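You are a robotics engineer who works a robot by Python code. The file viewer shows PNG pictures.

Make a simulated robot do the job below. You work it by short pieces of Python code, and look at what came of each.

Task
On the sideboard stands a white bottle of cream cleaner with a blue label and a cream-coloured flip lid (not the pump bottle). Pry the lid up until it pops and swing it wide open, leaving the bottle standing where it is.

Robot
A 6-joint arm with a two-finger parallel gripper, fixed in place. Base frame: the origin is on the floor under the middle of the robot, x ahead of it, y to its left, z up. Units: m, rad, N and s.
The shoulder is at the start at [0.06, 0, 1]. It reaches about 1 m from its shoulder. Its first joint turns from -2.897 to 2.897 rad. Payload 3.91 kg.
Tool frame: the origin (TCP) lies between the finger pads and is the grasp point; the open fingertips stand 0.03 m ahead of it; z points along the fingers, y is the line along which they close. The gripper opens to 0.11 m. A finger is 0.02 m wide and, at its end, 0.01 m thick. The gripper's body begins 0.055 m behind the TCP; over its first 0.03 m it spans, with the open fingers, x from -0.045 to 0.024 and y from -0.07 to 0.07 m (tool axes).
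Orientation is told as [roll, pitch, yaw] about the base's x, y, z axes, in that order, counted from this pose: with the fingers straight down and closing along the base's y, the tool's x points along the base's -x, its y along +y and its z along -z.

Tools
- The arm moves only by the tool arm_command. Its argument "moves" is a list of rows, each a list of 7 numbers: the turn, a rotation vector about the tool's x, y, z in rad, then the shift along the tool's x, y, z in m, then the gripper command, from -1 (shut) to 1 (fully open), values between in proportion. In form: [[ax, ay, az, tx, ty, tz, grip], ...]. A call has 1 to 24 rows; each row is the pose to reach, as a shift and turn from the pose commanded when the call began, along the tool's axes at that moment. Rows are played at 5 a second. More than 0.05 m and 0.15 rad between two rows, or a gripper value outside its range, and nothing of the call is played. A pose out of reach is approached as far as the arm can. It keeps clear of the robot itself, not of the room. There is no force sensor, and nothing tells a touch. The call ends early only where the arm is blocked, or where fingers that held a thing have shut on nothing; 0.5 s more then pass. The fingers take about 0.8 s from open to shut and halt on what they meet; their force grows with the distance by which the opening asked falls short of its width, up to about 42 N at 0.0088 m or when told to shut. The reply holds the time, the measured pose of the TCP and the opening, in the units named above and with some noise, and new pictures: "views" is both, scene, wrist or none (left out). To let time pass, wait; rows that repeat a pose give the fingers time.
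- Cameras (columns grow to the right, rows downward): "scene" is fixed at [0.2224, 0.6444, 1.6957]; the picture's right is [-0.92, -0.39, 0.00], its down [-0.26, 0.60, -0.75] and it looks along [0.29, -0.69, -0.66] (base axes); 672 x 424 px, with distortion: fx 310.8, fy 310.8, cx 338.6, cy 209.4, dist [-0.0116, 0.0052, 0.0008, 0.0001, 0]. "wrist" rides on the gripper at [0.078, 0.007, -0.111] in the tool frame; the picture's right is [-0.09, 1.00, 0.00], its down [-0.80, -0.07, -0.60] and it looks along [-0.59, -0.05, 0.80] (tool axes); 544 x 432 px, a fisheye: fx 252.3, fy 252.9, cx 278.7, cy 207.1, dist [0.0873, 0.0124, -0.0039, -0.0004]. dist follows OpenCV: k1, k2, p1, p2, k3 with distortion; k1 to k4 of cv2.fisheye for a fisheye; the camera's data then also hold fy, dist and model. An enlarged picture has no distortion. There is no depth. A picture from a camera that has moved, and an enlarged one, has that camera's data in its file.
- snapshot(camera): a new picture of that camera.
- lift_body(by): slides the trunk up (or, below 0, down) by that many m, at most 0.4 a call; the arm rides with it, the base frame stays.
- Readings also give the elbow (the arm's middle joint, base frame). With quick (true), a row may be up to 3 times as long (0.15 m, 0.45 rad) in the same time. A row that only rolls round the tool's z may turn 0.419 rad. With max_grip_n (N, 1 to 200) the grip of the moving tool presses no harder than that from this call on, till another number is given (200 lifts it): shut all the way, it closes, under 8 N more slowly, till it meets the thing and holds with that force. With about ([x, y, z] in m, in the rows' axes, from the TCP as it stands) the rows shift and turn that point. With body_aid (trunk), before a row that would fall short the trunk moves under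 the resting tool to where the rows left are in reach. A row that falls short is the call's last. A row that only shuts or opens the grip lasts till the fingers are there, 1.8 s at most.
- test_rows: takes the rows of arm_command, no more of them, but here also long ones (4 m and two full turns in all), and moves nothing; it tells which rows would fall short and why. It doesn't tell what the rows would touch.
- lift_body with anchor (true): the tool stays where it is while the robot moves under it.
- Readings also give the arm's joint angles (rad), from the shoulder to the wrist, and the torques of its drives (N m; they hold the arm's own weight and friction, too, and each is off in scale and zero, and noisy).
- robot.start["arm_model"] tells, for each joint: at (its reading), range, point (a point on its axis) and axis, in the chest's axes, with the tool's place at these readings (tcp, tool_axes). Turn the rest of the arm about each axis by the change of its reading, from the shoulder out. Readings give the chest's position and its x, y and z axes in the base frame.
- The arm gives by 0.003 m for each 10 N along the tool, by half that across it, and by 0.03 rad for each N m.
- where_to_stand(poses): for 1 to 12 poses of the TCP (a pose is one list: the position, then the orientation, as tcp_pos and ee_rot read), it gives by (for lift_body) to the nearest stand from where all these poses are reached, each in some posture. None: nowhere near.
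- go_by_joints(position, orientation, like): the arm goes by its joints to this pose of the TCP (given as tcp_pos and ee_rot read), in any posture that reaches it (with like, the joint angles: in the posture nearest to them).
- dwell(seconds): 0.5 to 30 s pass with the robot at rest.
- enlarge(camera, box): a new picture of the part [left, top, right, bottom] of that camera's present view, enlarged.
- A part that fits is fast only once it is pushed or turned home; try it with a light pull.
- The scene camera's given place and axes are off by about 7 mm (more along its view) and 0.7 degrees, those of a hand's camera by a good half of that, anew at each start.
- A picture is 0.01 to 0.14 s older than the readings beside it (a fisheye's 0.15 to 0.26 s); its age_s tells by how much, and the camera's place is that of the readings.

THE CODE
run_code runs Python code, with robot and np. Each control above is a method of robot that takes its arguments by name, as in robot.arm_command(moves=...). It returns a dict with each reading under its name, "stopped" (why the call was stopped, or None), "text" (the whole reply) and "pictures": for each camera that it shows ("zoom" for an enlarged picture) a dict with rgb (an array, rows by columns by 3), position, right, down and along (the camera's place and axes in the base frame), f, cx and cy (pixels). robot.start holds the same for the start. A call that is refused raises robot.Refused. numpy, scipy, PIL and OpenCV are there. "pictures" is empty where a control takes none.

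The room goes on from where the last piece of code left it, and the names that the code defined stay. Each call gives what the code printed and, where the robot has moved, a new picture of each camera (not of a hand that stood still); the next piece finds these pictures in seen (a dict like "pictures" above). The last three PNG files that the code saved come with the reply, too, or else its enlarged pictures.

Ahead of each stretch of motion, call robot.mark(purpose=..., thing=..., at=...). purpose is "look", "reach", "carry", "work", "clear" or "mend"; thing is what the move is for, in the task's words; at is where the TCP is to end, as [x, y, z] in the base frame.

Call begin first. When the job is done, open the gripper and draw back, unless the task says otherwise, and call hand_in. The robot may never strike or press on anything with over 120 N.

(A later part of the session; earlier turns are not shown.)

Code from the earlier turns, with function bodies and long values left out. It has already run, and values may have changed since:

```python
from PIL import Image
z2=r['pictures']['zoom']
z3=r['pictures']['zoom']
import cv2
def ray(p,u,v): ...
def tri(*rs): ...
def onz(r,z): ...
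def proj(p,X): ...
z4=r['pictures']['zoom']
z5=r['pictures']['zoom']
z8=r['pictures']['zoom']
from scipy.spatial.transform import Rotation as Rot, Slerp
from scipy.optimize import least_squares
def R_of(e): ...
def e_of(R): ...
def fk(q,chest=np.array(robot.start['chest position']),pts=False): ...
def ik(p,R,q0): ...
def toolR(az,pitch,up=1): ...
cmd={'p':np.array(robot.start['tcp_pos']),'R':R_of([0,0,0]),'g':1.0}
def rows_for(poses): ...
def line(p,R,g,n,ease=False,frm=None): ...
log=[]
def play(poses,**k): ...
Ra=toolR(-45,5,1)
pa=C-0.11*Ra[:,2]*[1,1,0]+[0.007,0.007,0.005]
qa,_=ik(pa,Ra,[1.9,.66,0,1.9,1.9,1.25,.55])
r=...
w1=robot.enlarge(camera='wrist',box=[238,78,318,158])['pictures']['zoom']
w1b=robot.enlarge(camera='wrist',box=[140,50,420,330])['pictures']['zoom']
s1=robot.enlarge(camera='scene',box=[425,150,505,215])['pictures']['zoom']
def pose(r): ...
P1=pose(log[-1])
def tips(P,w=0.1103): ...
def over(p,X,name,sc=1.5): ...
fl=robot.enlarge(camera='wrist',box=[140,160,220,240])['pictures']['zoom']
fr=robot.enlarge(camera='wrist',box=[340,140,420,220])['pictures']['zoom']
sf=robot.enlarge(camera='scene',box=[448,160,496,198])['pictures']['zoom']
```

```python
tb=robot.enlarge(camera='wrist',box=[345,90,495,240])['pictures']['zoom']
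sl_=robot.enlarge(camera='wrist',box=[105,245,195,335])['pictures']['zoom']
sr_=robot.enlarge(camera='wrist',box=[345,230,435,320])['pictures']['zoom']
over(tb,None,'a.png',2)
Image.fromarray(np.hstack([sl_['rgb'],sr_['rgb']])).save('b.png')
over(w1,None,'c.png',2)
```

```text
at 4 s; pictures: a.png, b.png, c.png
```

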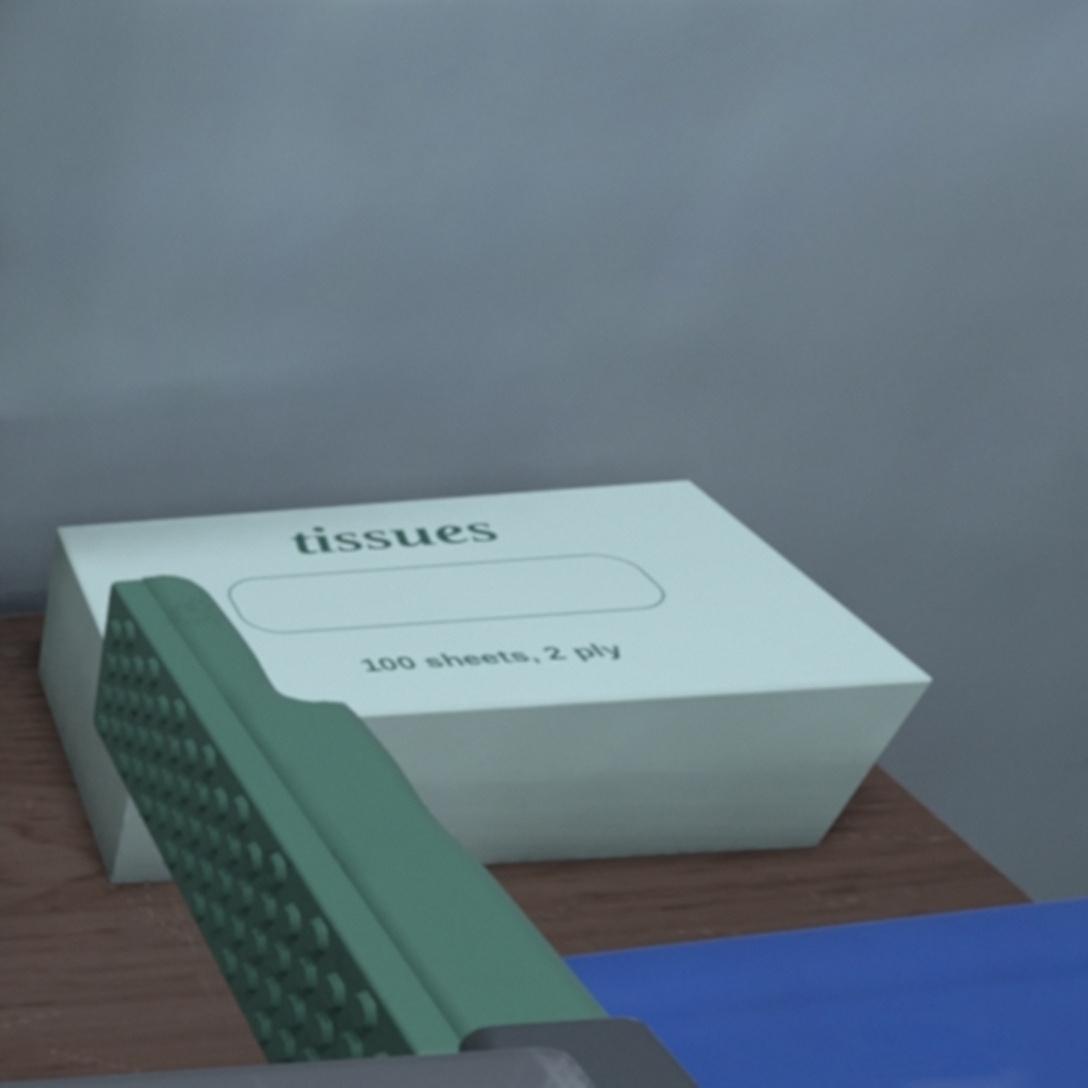

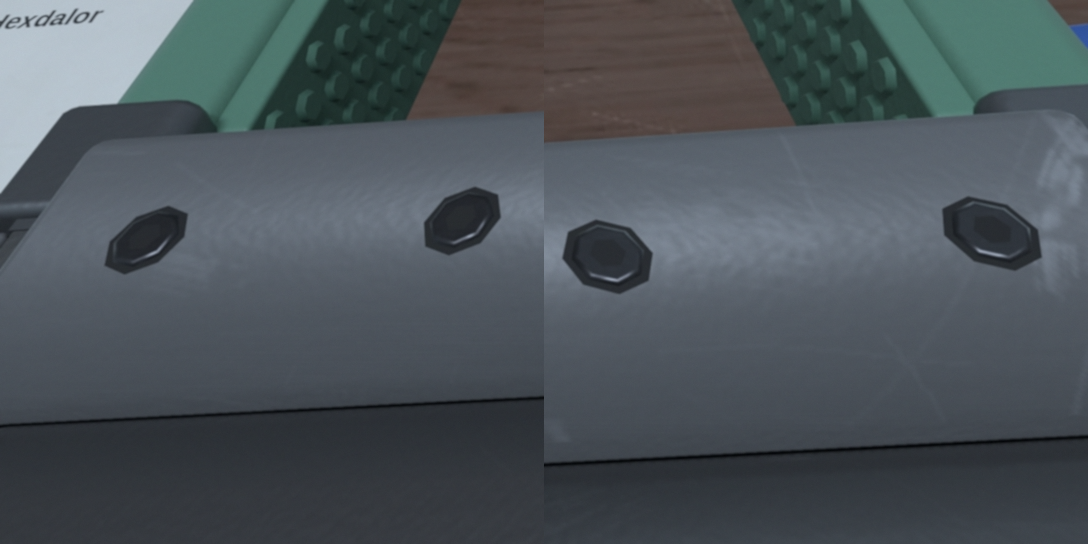

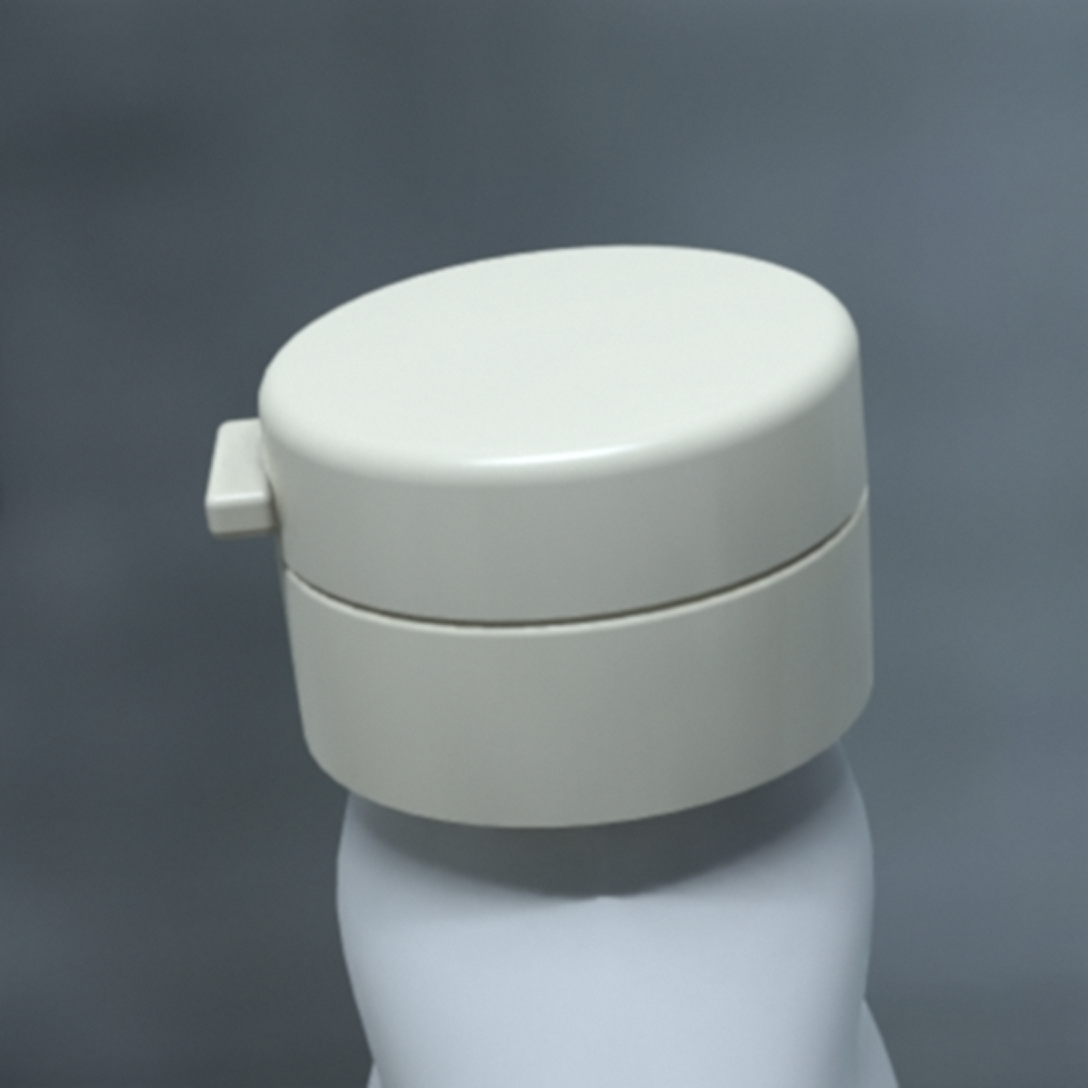

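```python
def h(u,v): return ((u+.5)/2-.5,(v+.5)/2-.5)
def corr(p,d):
    A=np.stack([p['right'],p['down'],p['along']],1)
    q=dict(p);B=A@Rot.from_rotvec(d[:3]).as_matrix()
    q.update(position=p['position']+A@d[3:],right=B[:,0],down=B[:,1],along=B[:,2]);return q
def is_s(p): return abs(p['position'][2]-1.6957)<1e-3
init=dict(ds=np.zeros(6),dw=np.zeros(6),fin=[.01,-.01,0.03,0.],scr=[.024,-.062,.046,.025],
  cap=[.2,-.535,.0195,1.0,.985,1.01,.0025],tab=[np.radians(45),.0235,.007,1.005,1.002],
  card=[.1729,-.452,.101,-.5085,.068,-.465,.1418,-.408,.79],box=[.25,-.75,.1,-.9,0,-.8,.85])
card_obs=[((316,271),(327,219)),((372,262),(232,146)),((393,288),(283,99)),((334,298),(379,179))]
box_obs=[[(sf,h(120,222)),(tb,h(57,527))],[(sf,h(866,71)),(tb,h(690,480))],[(sf,h(1198,333)),(tb,h(932,680)),(z8,(16,111))]]
views=[dict(p=w1,seam=[h(*a) for a in [(290,569),(330,594),(400,616),(500,625),(600,617),(700,597),(800,555),(850,519)]],
  bot=[h(*a) for a in [(350,790),(430,818),(530,827),(650,817),(750,789),(837,740)]],
  side=[h(*a) for a in [(287,600),(305,730),(861,380),(866,470),(873,660)]],
  top=[h(*a) for a in [(270,361),(330,309),(430,271),(530,251),(630,245),(730,255),(810,283),(850,318)]],
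  tab={(1,1):h(220,421),(-1,1):h(205,497),(-1,0):h(210,539)}),
 dict(p=sf,seam=[h(*a) for a in [(290,226),(330,240),(375,244),(420,238),(447,222)]],
  bot=[h(*a) for a in [(235,263),(290,295),(350,306),(415,297)]],
  side=[h(*a) for a in [(218,210),(240,130),(463,185),(440,265)]],
  top=[h(*a) for a in [(262,96),(330,79),(400,92),(455,128)]],
  tab={(1,1):h(224,163),(-1,1):h(271,202),(-1,0):h(268,214)})]
fin_obs=[(fl,P1,.1103,-1,0,(328,125)),(fl,P1,.1103,-1,1,(384,278)),(fr,P1,.1103,1,0,(161,165)),(fr,P1,.1103,1,1,(140,322)),
 (sf,P1,.1103,-1,0,h(343,502)),(sf,P1,.1103,1,0,h(857,376)),(sf,P1,.1103,1,1,h(830,470))]
scr_obs=[(-1,2,(sl_,(146,240)),(sf,h(789,693))),(-1,3,(sl_,(462,220.5)),(sf,h(891,667))),(1,3,(sr_,(607.5-544,257)),(sf,h(1136,604))),(1,2,(sr_,(992-544,233)),(sf,h(1235,579)))]
def unpack(x):
    o={};i=0
    for k,v in init.items(): o[k]=x[i:i+len(v)];i+=len(v)
    return o
ang=np.linspace(0,2*np.pi,1440)
def res(x):
    m=unpack(x);r=[]
    cc=lambda p:corr(p,m['ds'] if is_s(p) else m['dw'])
    def pt(p,uv,X,s=1.5): r.extend((proj(cc(p),X)[0]-uv)/s)
    r.extend(m['ds']/np.array([.01,.01,.01,.007,.007,.012]));r.extend(m['dw']/np.array([.006]*3+[.004,.004,.006]))
    r.extend((m['fin']-init['fin'])/np.array([.0007,.0007,.001,.0005]))
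    for p,P,w,s,i,uv in fin_obs: pt(p,uv,P[0]+P[1]@[m['fin'][i],s*(w/2+m['fin'][3]),m['fin'][2]],1 if is_s(p) else 2.5)
    for s,i,*ob in scr_obs:
        for p,uv in ob: pt(p,uv,P1[0]+P1[1]@[m['scr'][0],s*m['scr'][i],m['scr'][1]],1 if is_s(p) else 3)
    for i,(a,b) in enumerate(card_obs):
        X=[*m['card'][2*i:2*i+2],m['card'][-1]];pt(z2,a,X,1);pt(z3,b,X,2.5)
    for i,ob in enumerate(box_obs):
        for p,uv in ob: pt(p,uv,[*m['box'][2*i:2*i+2],m['box'][-1]],2)
    cx,cy,Rc,zs,zb,ztop,fil=m['cap'];ph,rt,hw,z1_,z0_=m['tab']
    t=np.array([np.cos(ph),np.sin(ph),0]);a=np.array([np.sin(ph),-np.cos(ph),0])
    for V in views:
        p=cc(V['p']);s=.0004 if is_s(V['p']) else .0002
        for k,z in (('seam',zs),('bot',zb)):
            for uv in V.get(k,[]): r.append((np.linalg.norm(onz(ray(p,*uv),z)[:2]-[cx,cy])-Rc)/s/1.5)
        for uv in V.get('side',[]):
            o,d=ray(p,*uv);n=np.array([-d[1],d[0]]);n/=np.linalg.norm(n);r.append((abs(n@(o[:2]-[cx,cy]))-Rc)/s)
        T=np.stack([cx+(Rc-fil)*np.cos(ang),cy+(Rc-fil)*np.sin(ang),0*ang+ztop-fil],1)
        for uv in V.get('top',[]):
            o,d=ray(p,*uv);r.append((np.linalg.norm(np.cross(T-o,d),axis=1).min()-fil)/s*wtop)
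        for (e,k),uv in V.get('tab',{}).items(): pt(V['p'],uv,np.array([cx,cy,z1_ if k else z0_])+rt*t+e*hw*a)
    r.append((fil-.0025)/.0007);r.append((ztop-zs-.011)/.003)
    return np.array(r)
def fit(x0):
    s=least_squares(res,x0,x_scale=.001)
    sd=unpack(np.sqrt(np.diag(np.linalg.inv(s.jac.T@s.jac))));m=unpack(s.x)
    for k in m: print(k,m[k],'+-',sd[k])
    print('rms',np.sqrt(np.mean(s.fun**2)),np.abs(s.fun).max(),'tab az',np.degrees(m['tab'][0]));return s.x,m
x0=np.concatenate([np.array(v,float) for v in init.values()])
wtop=0;x0=least_squares(res,x0,x_scale=.001).x
wtop=1;x1,M=fit(x0)
```

```text
ds [-0.0036  0.0074 -0.01    0.0082 -0.0171  0.0319] +- [0.0027 0.0022 0.0021 0.0036 0.0035 0.0069]
dw [-0.0186 -0.0042  0.0065  0.0019 -0.0025 -0.0001] +- [0.0027 0.0012 0.0014 0.0002 0.0009 0.0011]
fin [ 0.0081 -0.011   0.0231 -0.0003] +- [0.0005 0.0005 0.0008 0.0003]
scr [ 0.0217 -0.0686  0.0456  0.025 ] +- [0.0006 0.0009 0.0003 0.0002]
cap [ 0.1919 -0.5306  0.0194  1.004   0.9905  1.014   0.0024] +- [0.0007 0.0007 0.0001 0.0006 0.0006 0.0006 0.0005]
tab [0.7805 0.0228 0.0066 1.0089 1.0063] +- [0.0131 0.0002 0.0003 0.0006 0.0006]
card [ 0.1678 -0.4514  0.0976 -0.5046  0.0652 -0.4611  0.137  -0.407   0.8048] +- [0.0013 0.0018 0.0012 0.0018 0.0012 0.0017 0.0012 0.0016 0.0019]
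box [ 0.2264 -0.7294  0.0844 -0.8581  0.0112 -0.7716  0.8637] +- [0.0013 0.0028 0.001  0.0035 0.0009 0.0025 0.0017]
rms 2.0991517134446442 14.131139577744875 tab az 44.72111018635104
at 4 s; pictures: none, as the robot has not moved
```

```python
box_obs[2]=box_obs[2][:2]
x1,M=fit(x1)
print(np.round(res(x1),1))
```

```text
ds [ 0.0076  0.005  -0.0154 -0.0026 -0.0024  0.0069] +- [0.0028 0.0022 0.0022 0.0036 0.0037 0.0071]
dw [-0.0065 -0.0008  0.008   0.0014 -0.0048  0.0013] +- [0.0029 0.0015 0.0014 0.0002 0.0009 0.0011]
fin [ 0.0094 -0.0098  0.0289  0.0006] +- [0.0005 0.0005 0.0009 0.0003]
scr [ 0.0227 -0.0651  0.046   0.0252] +- [0.0007 0.001  0.0003 0.0002]
cap [ 0.1977 -0.5372  0.0199  1.0049  0.9912  1.0155  0.0027] +- [0.0008 0.0008 0.0001 0.0006 0.0006 0.0006 0.0005]
tab [0.781  0.0234 0.0069 1.0101 1.0074] +- [0.013  0.0002 0.0003 0.0006 0.0006]
card [ 0.1703 -0.4545  0.0987 -0.5085  0.0655 -0.4643  0.1387 -0.4093  0.7984] +- [0.0014 0.0019 0.0012 0.0019 0.0012 0.0018 0.0013 0.0017 0.0019]
box [ 0.2348 -0.7471  0.0884 -0.8825  0.0144 -0.8011  0.8605] +- [0.0015 0.0041 0.0011 0.0054 0.0011 0.0049 0.0025]
rms 0.47552667102865076 1.5416980241352016 tab az 44.745216988232684
[ 0.8  0.5 -1.5 -0.4 -0.3  0.6 -1.1 -0.1  1.3  0.4 -1.2  0.2 -0.9  0.2
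 -1.1  1.3  0.4 -0.1  0.3 -0.7 -0.3 -0.8 -0.2  0.7 -0.2  0.1  0.4  0.3
  0.4  0.  -0.   0.   0.   0.3 -0.2  0.1  0.2  0.1 -0.  -0.1 -0.3 -0.1
  0.1  0.1 -0.4 -0.4 -0.2  0.5 -0.4  0.  -0.1  0.3 -0.2  0.   0.2  0.
  0.   0.3  0.3  0.   0.1  0.6  0.1 -0.1 -0.1  0.   0.  -0.1 -0.   0.1
 -0.  -0.3 -0.   0.4 -0.1 -0.7 -0.2  0.2 -0.3 -0.  -0.6  0.4  0.1 -0.1
 -0.3  0.2  0.1  0.3 -0.8  0.1 -0.5  0.2  0.8  0.3  0.5  0.2  0.2 -0.
 -0.7 -1.1 -0.4 -0.2 -0.3 -0.1  0.1  0.6 -0.3  0.8  1.4  0.5  0.1 -0.4
 -0.9 -0.1 -0.1  0.7 -0.2  0.6 -0.5  0.8  0.5  0.7  0.6 -0.1 -0.2  0.2
 -0.1  0.3 -0.4  0.4  0.3 -0.1]
at 4 s; pictures: none, as the robot has not moved
```

```python
ph=M['tab'][0];tv=np.array([np.cos(ph),np.sin(ph),0]);av=np.array([np.sin(ph),-np.cos(ph),0]);ez=np.array([0,0,1.])
C0=np.array([M['cap'][0],M['cap'][1],0])
Rb=toolR(np.degrees(ph)-90,0,1);wd=0.06;gb=2*wd/0.11-1
pb=C0-0.014*av+tv*(0.0218-wd/2)+ez*0.9938
p_mid=pb-0.045*av
path=[(p,R,min(g,max(gb,1-(i+1)*0.46))) for i,(p,R,g) in enumerate(line(p_mid,Rb,gb,5))]
path+=[(pb-d*av,Rb,gb) for d in (0.034,0.024,0.015,0.008,0.003,0)]
print(pb,robot.test_rows(moves=[[float(x) for x in r] for r in rows_for(path)])['text'])
robot.mark(purpose='reach',thing='tab of the flip lid',at=[float(x) for x in pb])
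r=play(path)
r=robot.enlarge(camera='wrist',box=[195,115,335,255]);w2=r['pictures']['zoom'];print(r['text'])
s2=robot.enlarge(camera='scene',box=[440,155,488,193])['pictures']['zoom']
over(w2,None,'a.png',2);over(s2,None,'b.png',2)
```

```text
[ 0.182  -0.5331  0.9938] every row is in reach
time: 6.5
tcp_pos: [0.1822, -0.5336, 0.9938]
ee_rot: [-0.618, 1.565, 1.735]
grip_width: 0.0602
joint angles: [1.716, 0.752, 0.0, 1.756, 2.11, 1.204, 0.534]
joint torques: [0.93, -17.83, 0.1, -4.18, 0.85, 0.84, 0.07]
elbow: [0.0249, -0.254, 1.3473]
joints allow a turn about the tool's z of: [2.443, -3.491]
trunk travel left (down, up): [-0.415, 0.125]
chest position: [0.0001, -0.0018, 0.9984]
chest axes: [[1.0, 0.0, 0.0006], [0.0, 1.0, 0.0018], [-0.0006, -0.0018, 1.0]]
stopped None err [ 0.0002 -0.0005  0.    ] [0.0057 0.0009 0.0013]
3.68 times; it has an f, cx and cy of its own
at 7 s; pictures: scene, wrist, a.png, b.png
```

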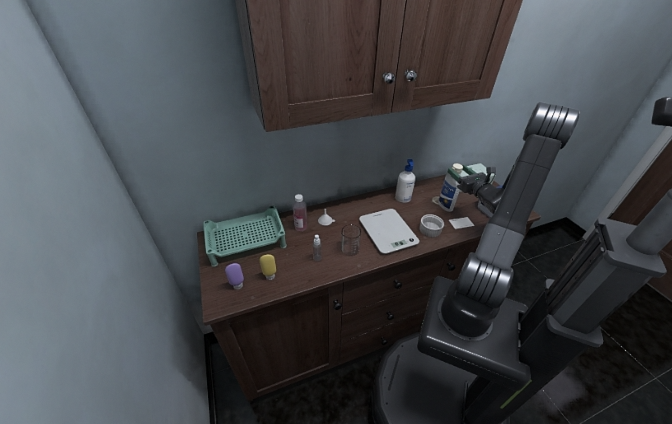

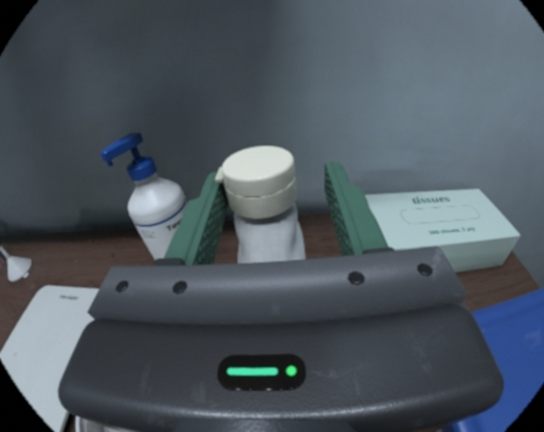

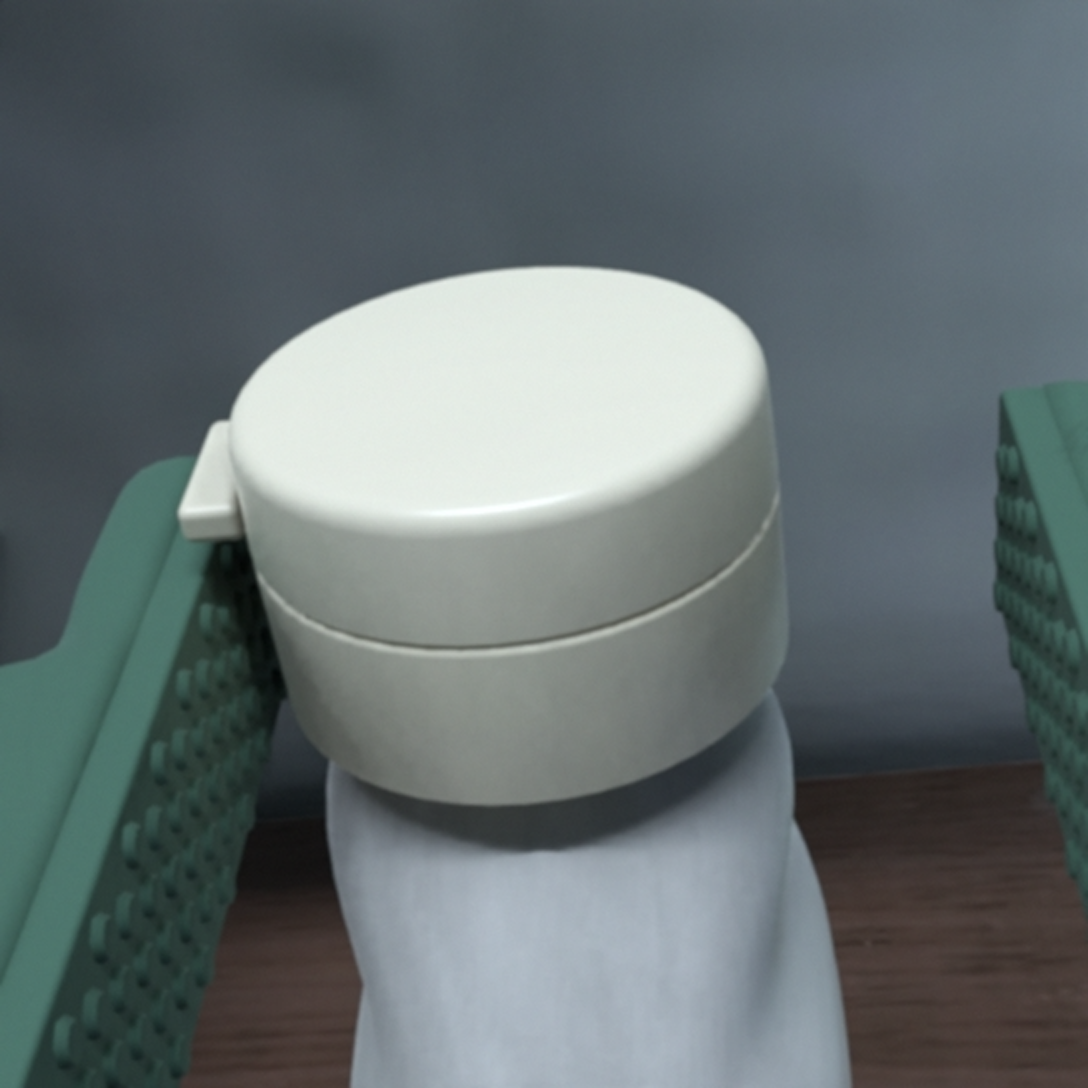

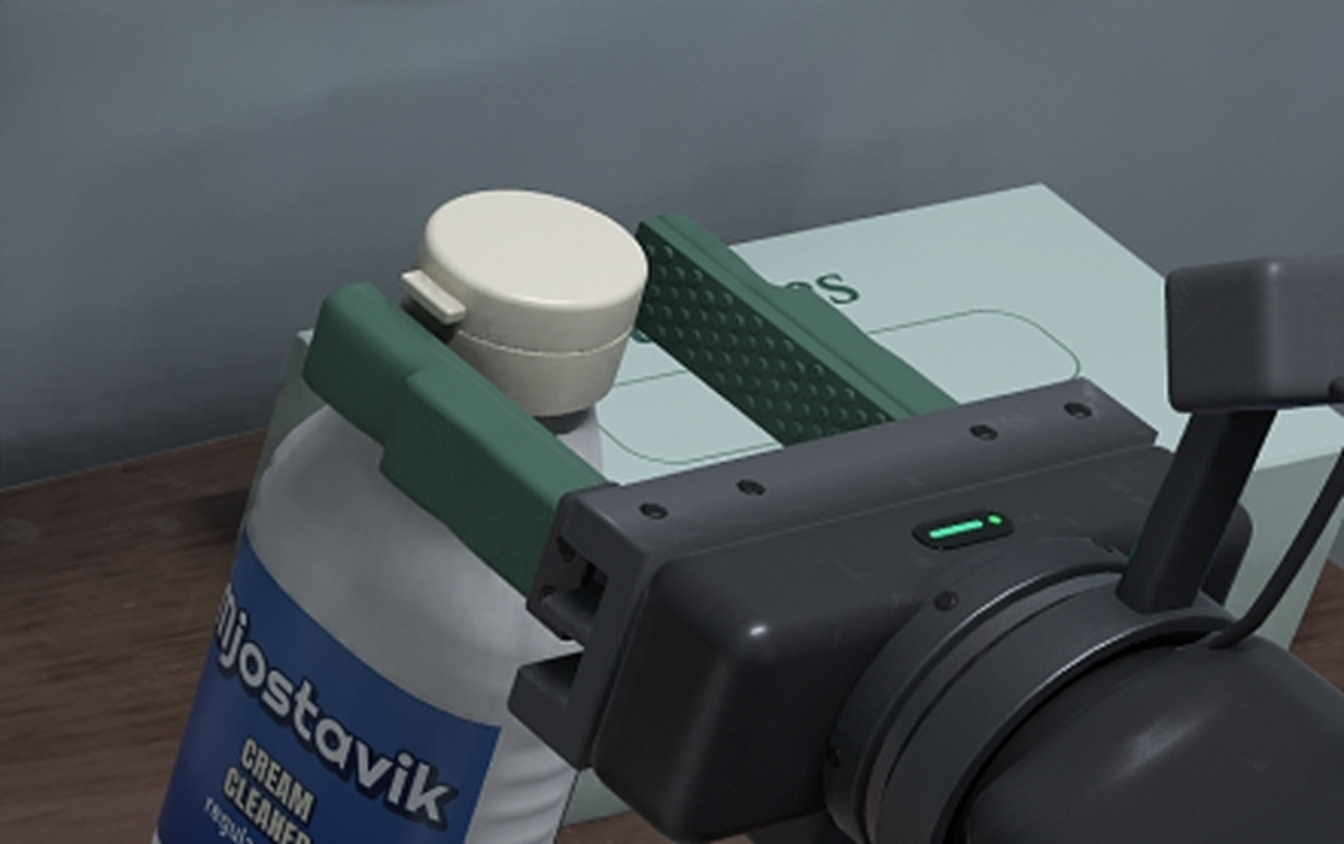

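```python
P2=pose(log[-1])
views.append(dict(p=w2,seam=[h(*a) for a in [(262,580),(300,615),(370,641),(460,649),(560,639),(660,609),(730,567),(770,520)]],
  bot=[h(*a) for a in [(330,758),(400,792),(490,805),(600,792),(700,750),(770,690)]],
  side=[h(*a) for a in [(243,510),(278,660),(770,400),(787,610)]],
  top=[h(*a) for a in [(250,375),(320,323),(420,283),(550,266),(660,280),(740,325)]],
  tab={(1,1):h(212,422),(-1,1):h(177,512),(-1,0):h(186,541)}))
fin_obs+= [(w2,P2,.0602,1,0,h(1001,391)),(s2,P2,.0602,1,0,h(640,222)),(s2,P2,.0602,-1,0,h(372,282))]
x2,M=fit(x1)
C0=np.array([M['cap'][0],M['cap'][1],0])
def loc(X): X=np.array(X)-C0;return np.stack([X@tv,X@av,X@ez],-1)
print('finger top inner',loc(P2[0]+P2[1]@[M['fin'][0],-.0301,.014]),'tip',loc(P2[0]+P2[1]@[M['fin'][0],-.0301,M['fin'][2]]))
cw=corr(w2,M['dw'])
for uv in [h(215,545),h(25,1085)]:print('edge',loc(onz(ray(cw,*uv),0.9938+M['fin'][0])))
def onplane(r,a=0):
    o,d=r;return o+d*((a-(o-C0)@av)/(d@av))
for uv in [h(350,795),h(337,880),h(372,1060)]:print('shoulder',loc(onplane(ray(corr(w1,M['dw']),*uv))))
print('base',[loc(onz(ray(corr(z5,M['ds']),*uv),M['card'][-1])) for uv in [(243,312),(290,360),(312,369),(335,360)]])
SB=[425,150,505,215]
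sref=robot.enlarge(camera='scene',box=SB)['pictures']['zoom']
```

```text
ds [ 0.0108  0.0033 -0.015  -0.0057  0.0025 -0.0056] +- [0.0017 0.002  0.0019 0.003  0.0024 0.0027]
dw [-0.0022 -0.0021  0.0066  0.0016 -0.0039 -0.0003] +- [0.0012 0.0013 0.0013 0.0002 0.0006 0.0007]
fin [ 0.0096 -0.0098  0.0287  0.001 ] +- [0.0005 0.0005 0.0007 0.0002]
scr [ 0.0226 -0.0663  0.0465  0.0255] +- [0.0006 0.0007 0.0003 0.0002]
cap [ 0.1983 -0.5376  0.02    1.0054  0.9915  1.0163  0.003 ] +- [0.0006 0.0005 0.0001 0.0005 0.0005 0.0005 0.0004]
tab [0.7839 0.0235 0.0069 1.0106 1.008 ] +- [0.0103 0.0001 0.0002 0.0005 0.0005]
card [ 0.1709 -0.4558  0.0987 -0.5103  0.0651 -0.4656  0.1389 -0.4101  0.7955] +- [0.0013 0.0018 0.0012 0.0018 0.0012 0.0017 0.0013 0.0017 0.0014]
box [ 0.2363 -0.7494  0.0887 -0.886   0.0139 -0.8033  0.8606] +- [0.0012 0.0034 0.001  0.0044 0.0009 0.0041 0.0022]
rms 0.6445109568819428 2.1170072889362017 tab az 44.913389952630915
finger top inner [ 0.0215 -0.0002  1.0035] tip [0.0215 0.0145 1.0034]
edge [0.0237 0.0001 1.0034]
edge [ 0.0234 -0.0551  1.0034]
shoulder [0.0177 0.     0.9857]
shoulder [ 0.0196 -0.      0.9792]
shoulder [ 0.0191 -0.      0.9639]
base [array([0.0123, 0.0366, 0.7955]), array([ 0.0127, -0.0192,  0.7955]), array([ 0.0043, -0.0325,  0.7955]), array([-0.0167, -0.0302,  0.7955])]
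at 7 s; pictures: 029_zoom.png
```

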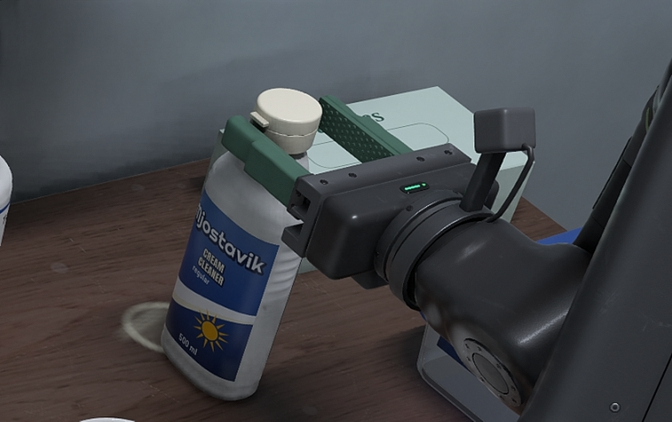

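```python
H=C0-0.020*tv+ez*1.0054
ax=np.cross(tv,ez)  # positive turn lifts the tab
pc=pb-0.0016*tv+0.0044*ez
def arc(deg,g=gb):
    Q=Rot.from_rotvec(ax*np.radians(deg)).as_matrix()
    return (H+Q@(pc-H),Q@Rb,g)
path=[(pb-0.0012*tv+0.0015*ez,Rb,gb),(pb-0.0016*tv+0.003*ez,Rb,gb)]+[arc(d) for d in np.linspace(0,7,6)]
print(loc(path[-1][0]+path[-1][1]@[.0096,-.03,.014]))
robot.mark(purpose='work',thing='flip lid: pry it up',at=[float(x) for x in path[-1][0]])
r=play(path)
def look(wb=[175,85,355,265]):
    w=robot.enlarge(camera='wrist',box=wb)['pictures']['zoom']
    s=robot.enlarge(camera='scene',box=SB)['pictures']['zoom']
    over(w,None,'a.png',2);over(s,None,'b.png',2)
    for nm,(x0,y0,x1,y1) in dict(sun=(185,305,235,355),name=(205,225,255,265)).items():
        m=cv2.matchTemplate(s['rgb'],sref['rgb'][y0:y1,x0:x1],cv2.TM_CCOEFF_NORMED);_,mx,_,l=cv2.minMaxLoc(m)
        print(nm,'shift px',l[0]-x0,l[1]-y0,round(mx,2))
    return w,s
w3,s3=look()
```

```text
[ 0.0194 -0.0007  1.0127]
time: 8.4
tcp_pos: [0.1806, -0.5326, 0.9993]
ee_rot: [-1.552, 1.451, 0.802]
grip_width: 0.0603
joint angles: [1.717, 0.737, 0.0, 1.756, 2.105, 1.201, 0.663]
joint torques: [1.0, -17.24, -0.09, -4.62, 0.9, 0.9, 0.09]
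elbow: [0.0219, -0.2477, 1.3545]
joints allow a turn about the tool's z of: [2.269, -3.665]
trunk travel left (down, up): [-0.415, 0.125]
chest position: [0.0001, -0.0016, 0.9985]
chest axes: [[1.0, 0.0, 0.0006], [0.0, 1.0, 0.0016], [-0.0006, -0.0016, 1.0]]
stopped None err [-0.0008  0.001  -0.0002] [-0.0001  0.0033  0.0024]
sun shift px -12 1 0.93
name shift px -7 0 0.86
at 8 s; pictures: scene, wrist, a.png, b.png
```

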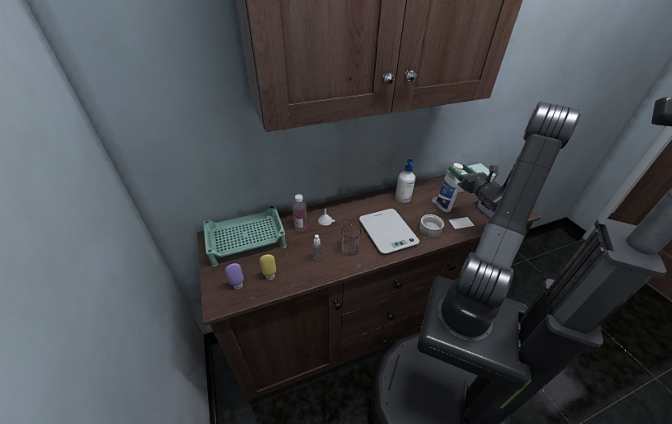

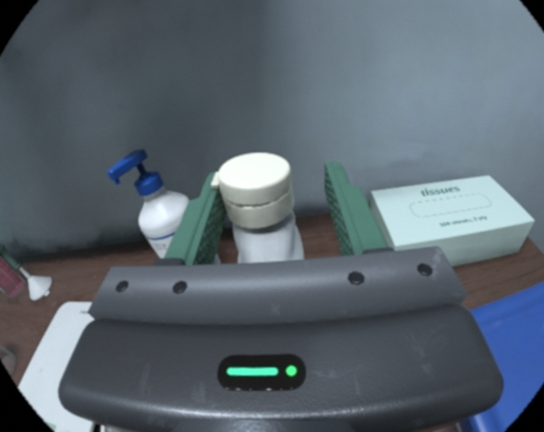

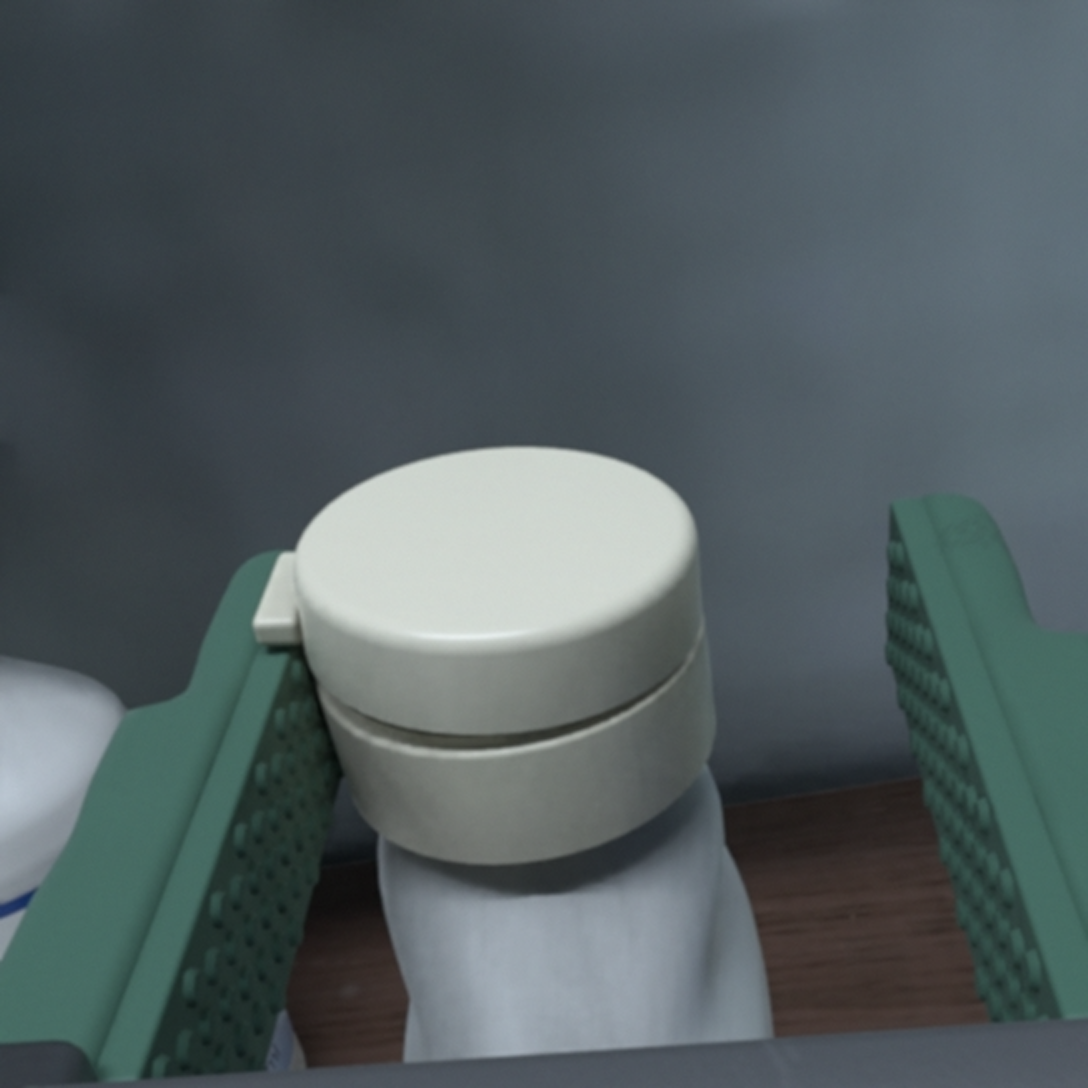

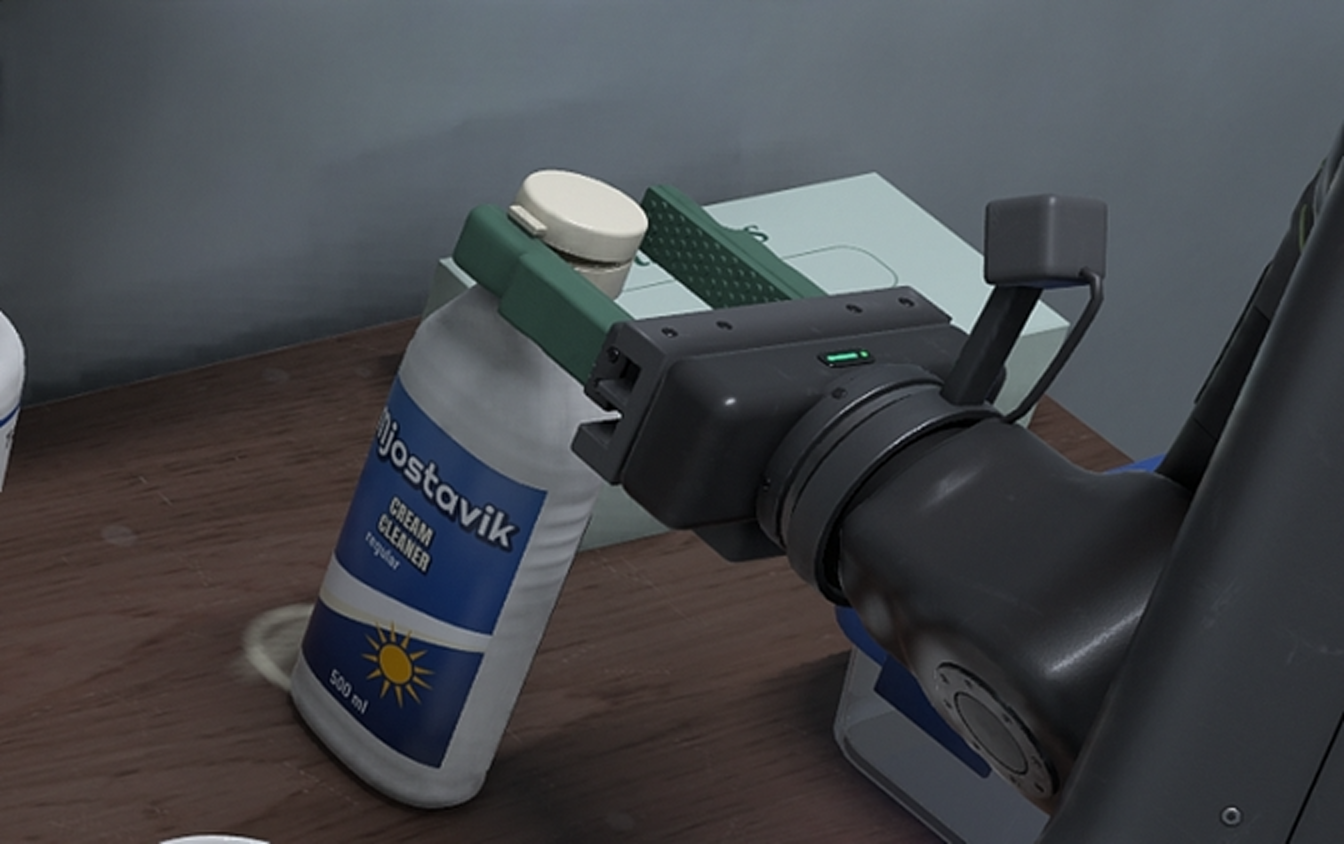

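```python
def Rroll(deg): return Rot.from_rotvec(ax*np.radians(deg)).as_matrix()@Rb
def by_point(r_,z_,roll,tool_pt,g,a=0.):
    R=Rroll(roll);return (C0+r_*tv+a*av+z_*ez-R@np.array(tool_pt),R,g)
fe=[.0096,-.03,.014]
cur=loc(cmd['p']+cmd['R']@fe);print(cur)
path=[by_point(cur[0]+(0.0312-cur[0])*s,cur[2]+(1.0072-cur[2])*s,7*(1-s),fe,gb,cur[1]) for s in (0.12,0.32,0.54,0.74,0.9,1.0)]
# pinch pose about the hinge of the bottle as it will stand
def pinch(Hh,roll=-12,g=gb):
    R=Rroll(roll);return (Hh+R@np.array([0.0158,-0.020,-0.016]),R,g)
pg=pinch(H+0.011*tv)
end=loc(pg[0]+pg[1]@fe);print(end)
path+=[by_point(0.034,1.0068,0,fe,gb,cur[1]),by_point(0.0378,1.008,-1,fe,gb,-.001),by_point(0.041,1.012,-5,fe,gb,-.0015),by_point(0.0438,1.016,-9.5,fe,gb,-.002),pg]
for p,R,g in path: print(loc(p+R@fe),loc(p+R@[-.0098,-.03,.014]),loc(p+R@[.0096,.03,.014]))
robot.mark(purpose='mend',thing='flip lid: stand the bottle flat and take the lid anew',at=[float(x) for x in pg[0]])
r=play(path)
w4,s4=look([185,115,365,295])
```

```text
[ 0.0194 -0.0007  1.0127]
[ 0.0452 -0.002   1.0198]
[ 0.0208 -0.0007  1.012 ] [ 0.0229 -0.0007  0.9927] [-0.0388 -0.0007  1.0056]
[ 0.0232 -0.0007  1.0109] [ 0.0248 -0.0007  0.9916] [-0.0366 -0.0007  1.0059]
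[ 0.0258 -0.0007  1.0097] [ 0.0269 -0.0007  0.9903] [-0.0341 -0.0007  1.0063]
[ 0.0281 -0.0007  1.0086] [ 0.0288 -0.0007  0.9892] [-0.0318 -0.0007  1.0067]
[ 0.03   -0.0007  1.0077] [ 0.0303 -0.0007  0.9883] [-0.03   -0.0007  1.007 ]
[ 0.0312 -0.0007  1.0072] [ 0.0312 -0.0007  0.9878] [-0.0288 -0.0007  1.0072]
[ 0.034  -0.0007  1.0068] [ 0.034  -0.0007  0.9874] [-0.026  -0.0007  1.0068]
[ 0.0378 -0.001   1.008 ] [ 0.0375 -0.001   0.9886] [-0.0222 -0.001   1.009 ]
[ 0.041  -0.0015  1.012 ] [ 0.0393 -0.0015  0.9927] [-0.0188 -0.0015  1.0172]
[ 0.0438 -0.002   1.016 ] [ 0.0406 -0.002   0.9969] [-0.0154 -0.002   1.0259]
[ 0.0452 -0.002   1.0198] [ 0.0412 -0.002   1.0009] [-0.0135 -0.002   1.0323]
time: 11.0
tcp_pos: [0.1951, -0.5164, 1.0169]
ee_rot: [1.57, 1.367, -2.36]
grip_width: 0.0601
joint angles: [1.686, 0.677, 0.0, 1.805, 2.133, 1.18, 0.339]
joint torques: [0.91, -16.48, 0.08, -4.73, 0.77, 0.86, 0.12]
elbow: [0.0327, -0.2302, 1.3687]
joints allow a turn about the tool's z of: [2.618, -3.316]
trunk travel left (down, up): [-0.415, 0.125]
chest position: [0.0001, -0.0015, 0.9984]
chest axes: [[1.0, 0.0, 0.0006], [0.0, 1.0, 0.0015], [-0.0006, -0.0015, 1.0]]
stopped None err [-0.0018  0.0001  0.0002] [ 0.0041 -0.0039  0.0014]
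sun shift px -17 5 0.99
name shift px -18 5 0.9
at 11 s; pictures: scene, wrist, a.png, b.png
```

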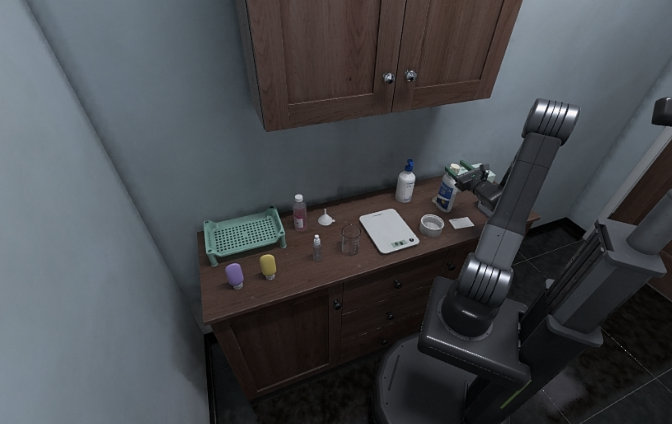

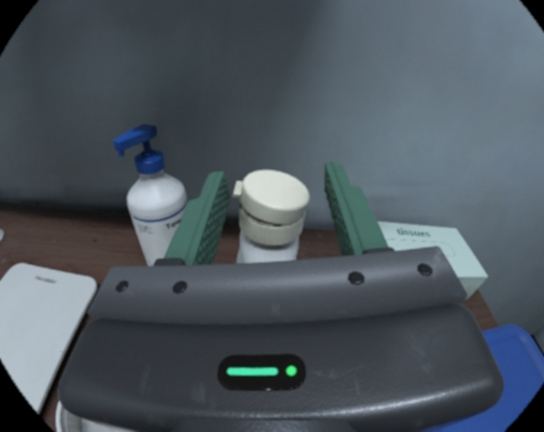

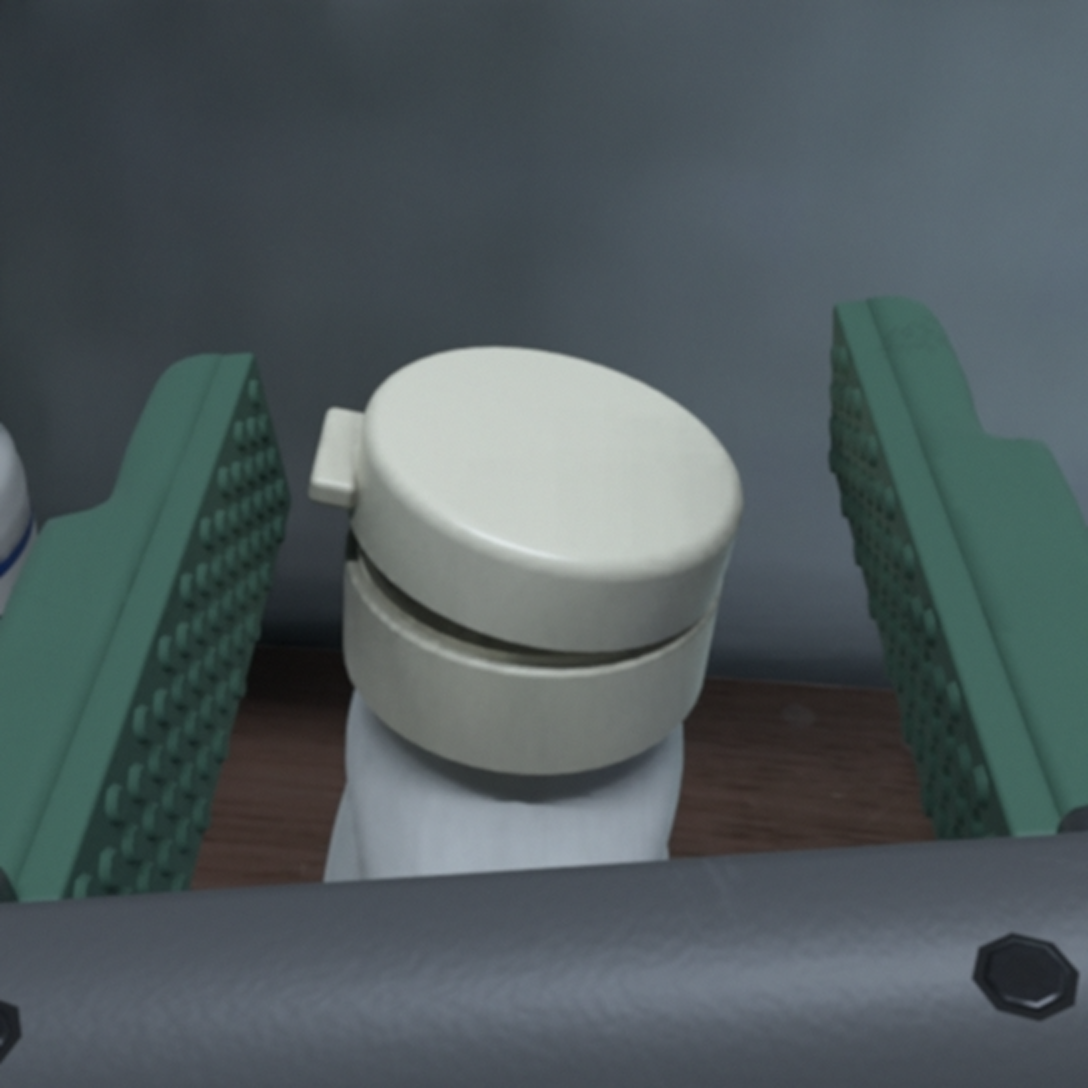

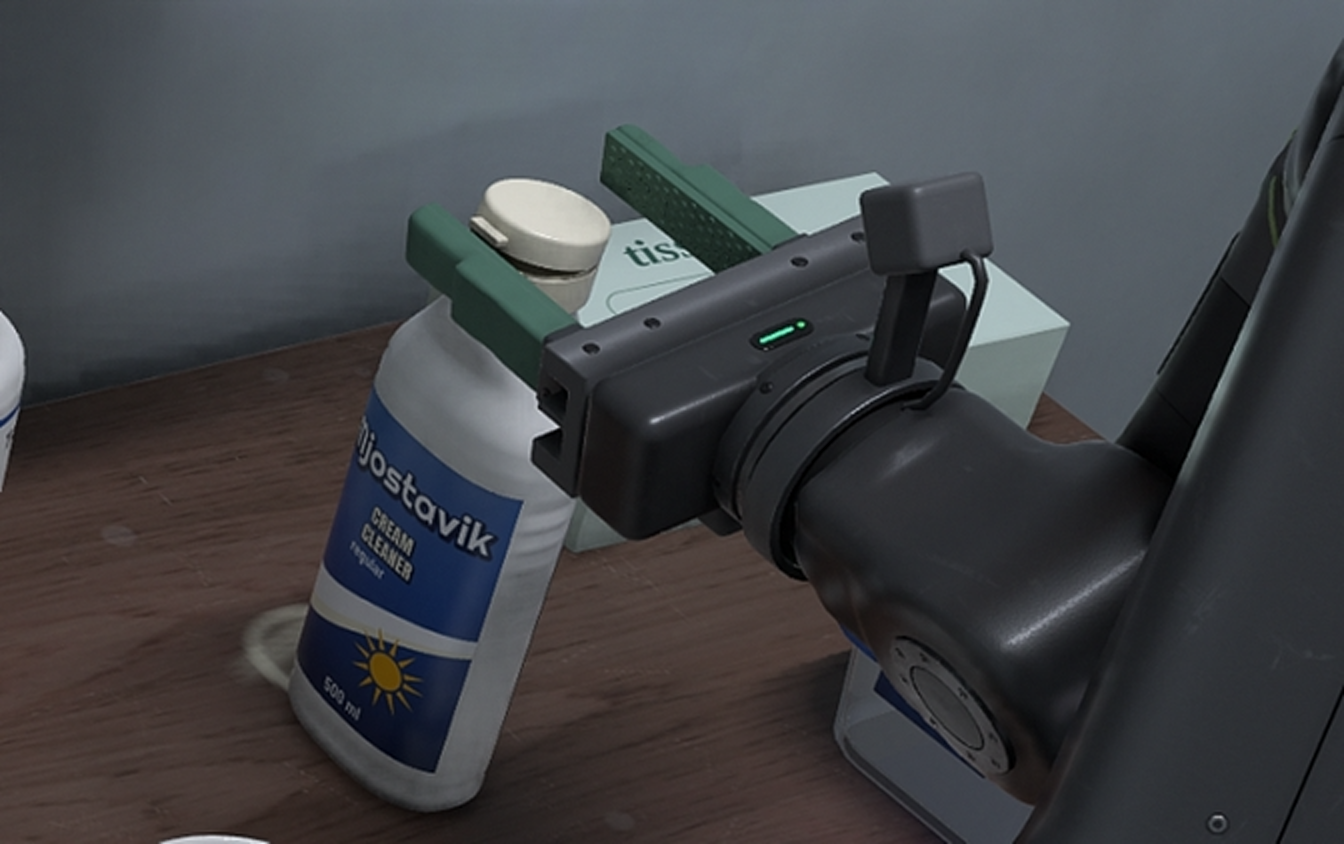

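```python
P4=pose(log[-1])
def lidpts(Hh,th,ph_,pts):
    t=np.array([np.cos(ph_),np.sin(ph_),0]);a=np.cross(t,ez)
    u=np.cos(th)*t+np.sin(th)*ez;n=-np.sin(th)*t+np.cos(th)*ez
    return Hh+np.array(pts)@np.stack([u,a,n])
def circ(r,z): return np.stack([.02+r*np.cos(ang),r*np.sin(ang),0*ang+z],1)
def fitlid(obs,x0):
    def f(x):
        Hh=x[:3];r=[(x[2]-1.0054)/.0005,(x[4]-ph)/.1]
        for V in obs:
            p=corr(V['p'],M['ds'] if is_s(V['p']) else M['dw']);s=.0005 if is_s(V['p']) else .0002
            for k,th,c,off in (('bot',0,circ(.0195,-.0134),.0005),('top',x[3],circ(.017,.0079),.003),('rim',x[3],circ(.0195,.0005),.0005)):
                T=lidpts(Hh,th,x[4],c)
                for uv in V.get(k,[]):
                    o,d=ray(p,*h(*uv));r.append((np.linalg.norm(np.cross(T-o,d),axis=1).min()-off)/s)
            c=lidpts(Hh,0,x[4],[.02,0,0])
            for uv in V.get('side',[]):
                o,d=ray(p,*h(*uv));n=np.array([-d[1],d[0]]);n/=np.linalg.norm(n);r.append((abs(n@(o[:2]-c[:2]))-.02)/s)
            for (e,k),uv in V.get('tab',{}).items():
                r.extend((proj(p,lidpts(Hh,x[3],x[4],[.0435,e*.0069,.0052 if k else .0026]))[0]-h(*uv))/1.2)
        return np.array(r)
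    s=least_squares(f,x0,x_scale=[.001]*3+[.02]*2)
    print('hinge',s.x[:3],loc(s.x[:3]),'lid deg',np.degrees(s.x[3]),'az',np.degrees(s.x[4]),'rms',np.sqrt(np.mean(s.fun**2)));return s.x
L4=fitlid([dict(p=w4,bot=[(365,703),(440,757),(530,774),(620,760),(685,719)],side=[(343,640),(708,665)],
   top=[(385,382),(440,352),(500,346),(580,358),(670,398),(730,460)],tab={(1,1):(329,408),(-1,1):(310,479),(-1,0):(308,500)}),
   dict(p=s4,top=[(492,186),(520,179),(565,187),(603,212)],tab={(1,1):(472,218),(-1,1):(498,241)})],np.r_[H+.012*tv,.09,ph])
for nm,X in dict(hinge=[0,0,0],tab=[.0435,0,.0026],rear=[0,0,.011],rear_f=[0,0,.008]).items():
    print(nm,P4[1].T@(lidpts(L4[:3],L4[3],L4[4],X)-P4[0]))
```

```text
hinge [ 0.1933 -0.5403  1.0073] [-0.0054 -0.0016  1.0073] lid deg 7.792056449667128 az 44.981897933273984 rms 1.365747531356286
hinge [-0.0131  0.0158  0.0157]
tab [ 0.0039 -0.0244  0.0155]
rear [-0.0027  0.0194  0.0157]
rear_f [-0.0055  0.0184  0.0157]
at 11 s; pictures: none, as the robot has not moved
```

```python
s4b=robot.enlarge(camera='scene',box=[440,155,476,181])['pictures']['zoom']
w4b=robot.enlarge(camera='wrist',box=[222,158,322,258])['pictures']['zoom']
print(w4['position'],w4b['position'],seen['wrist']['position'],w4['along'],w4b['along'],seen['wrist']['along'])
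Ac=P1[1].T@(w1['position']-P1[0]);print('by command',cmd['p']+cmd['R']@[.078,.007,-.111],Ac)
over(w4b,None,'a.png',2)
Image.fromarray(cv2.resize(np.vstack([z4['rgb'][100:350,120:500],s4b['rgb'][100:350,120:500]]),None,fx=2,fy=2,interpolation=cv2.INTER_CUBIC)).save('b.png')
```

```text
[ 0.125  -0.4325  1.0933] [ 0.125  -0.4325  1.0933] [ 0.125  -0.4325  1.0933] [ 0.519  -0.618  -0.5906] [ 0.519  -0.618  -0.5906] [ 0.519  -0.618  -0.5906]
by command [ 0.1254 -0.4311  1.0944] [ 0.0771  0.0074 -0.1104]
at 11 s; pictures: a.png, b.png
```

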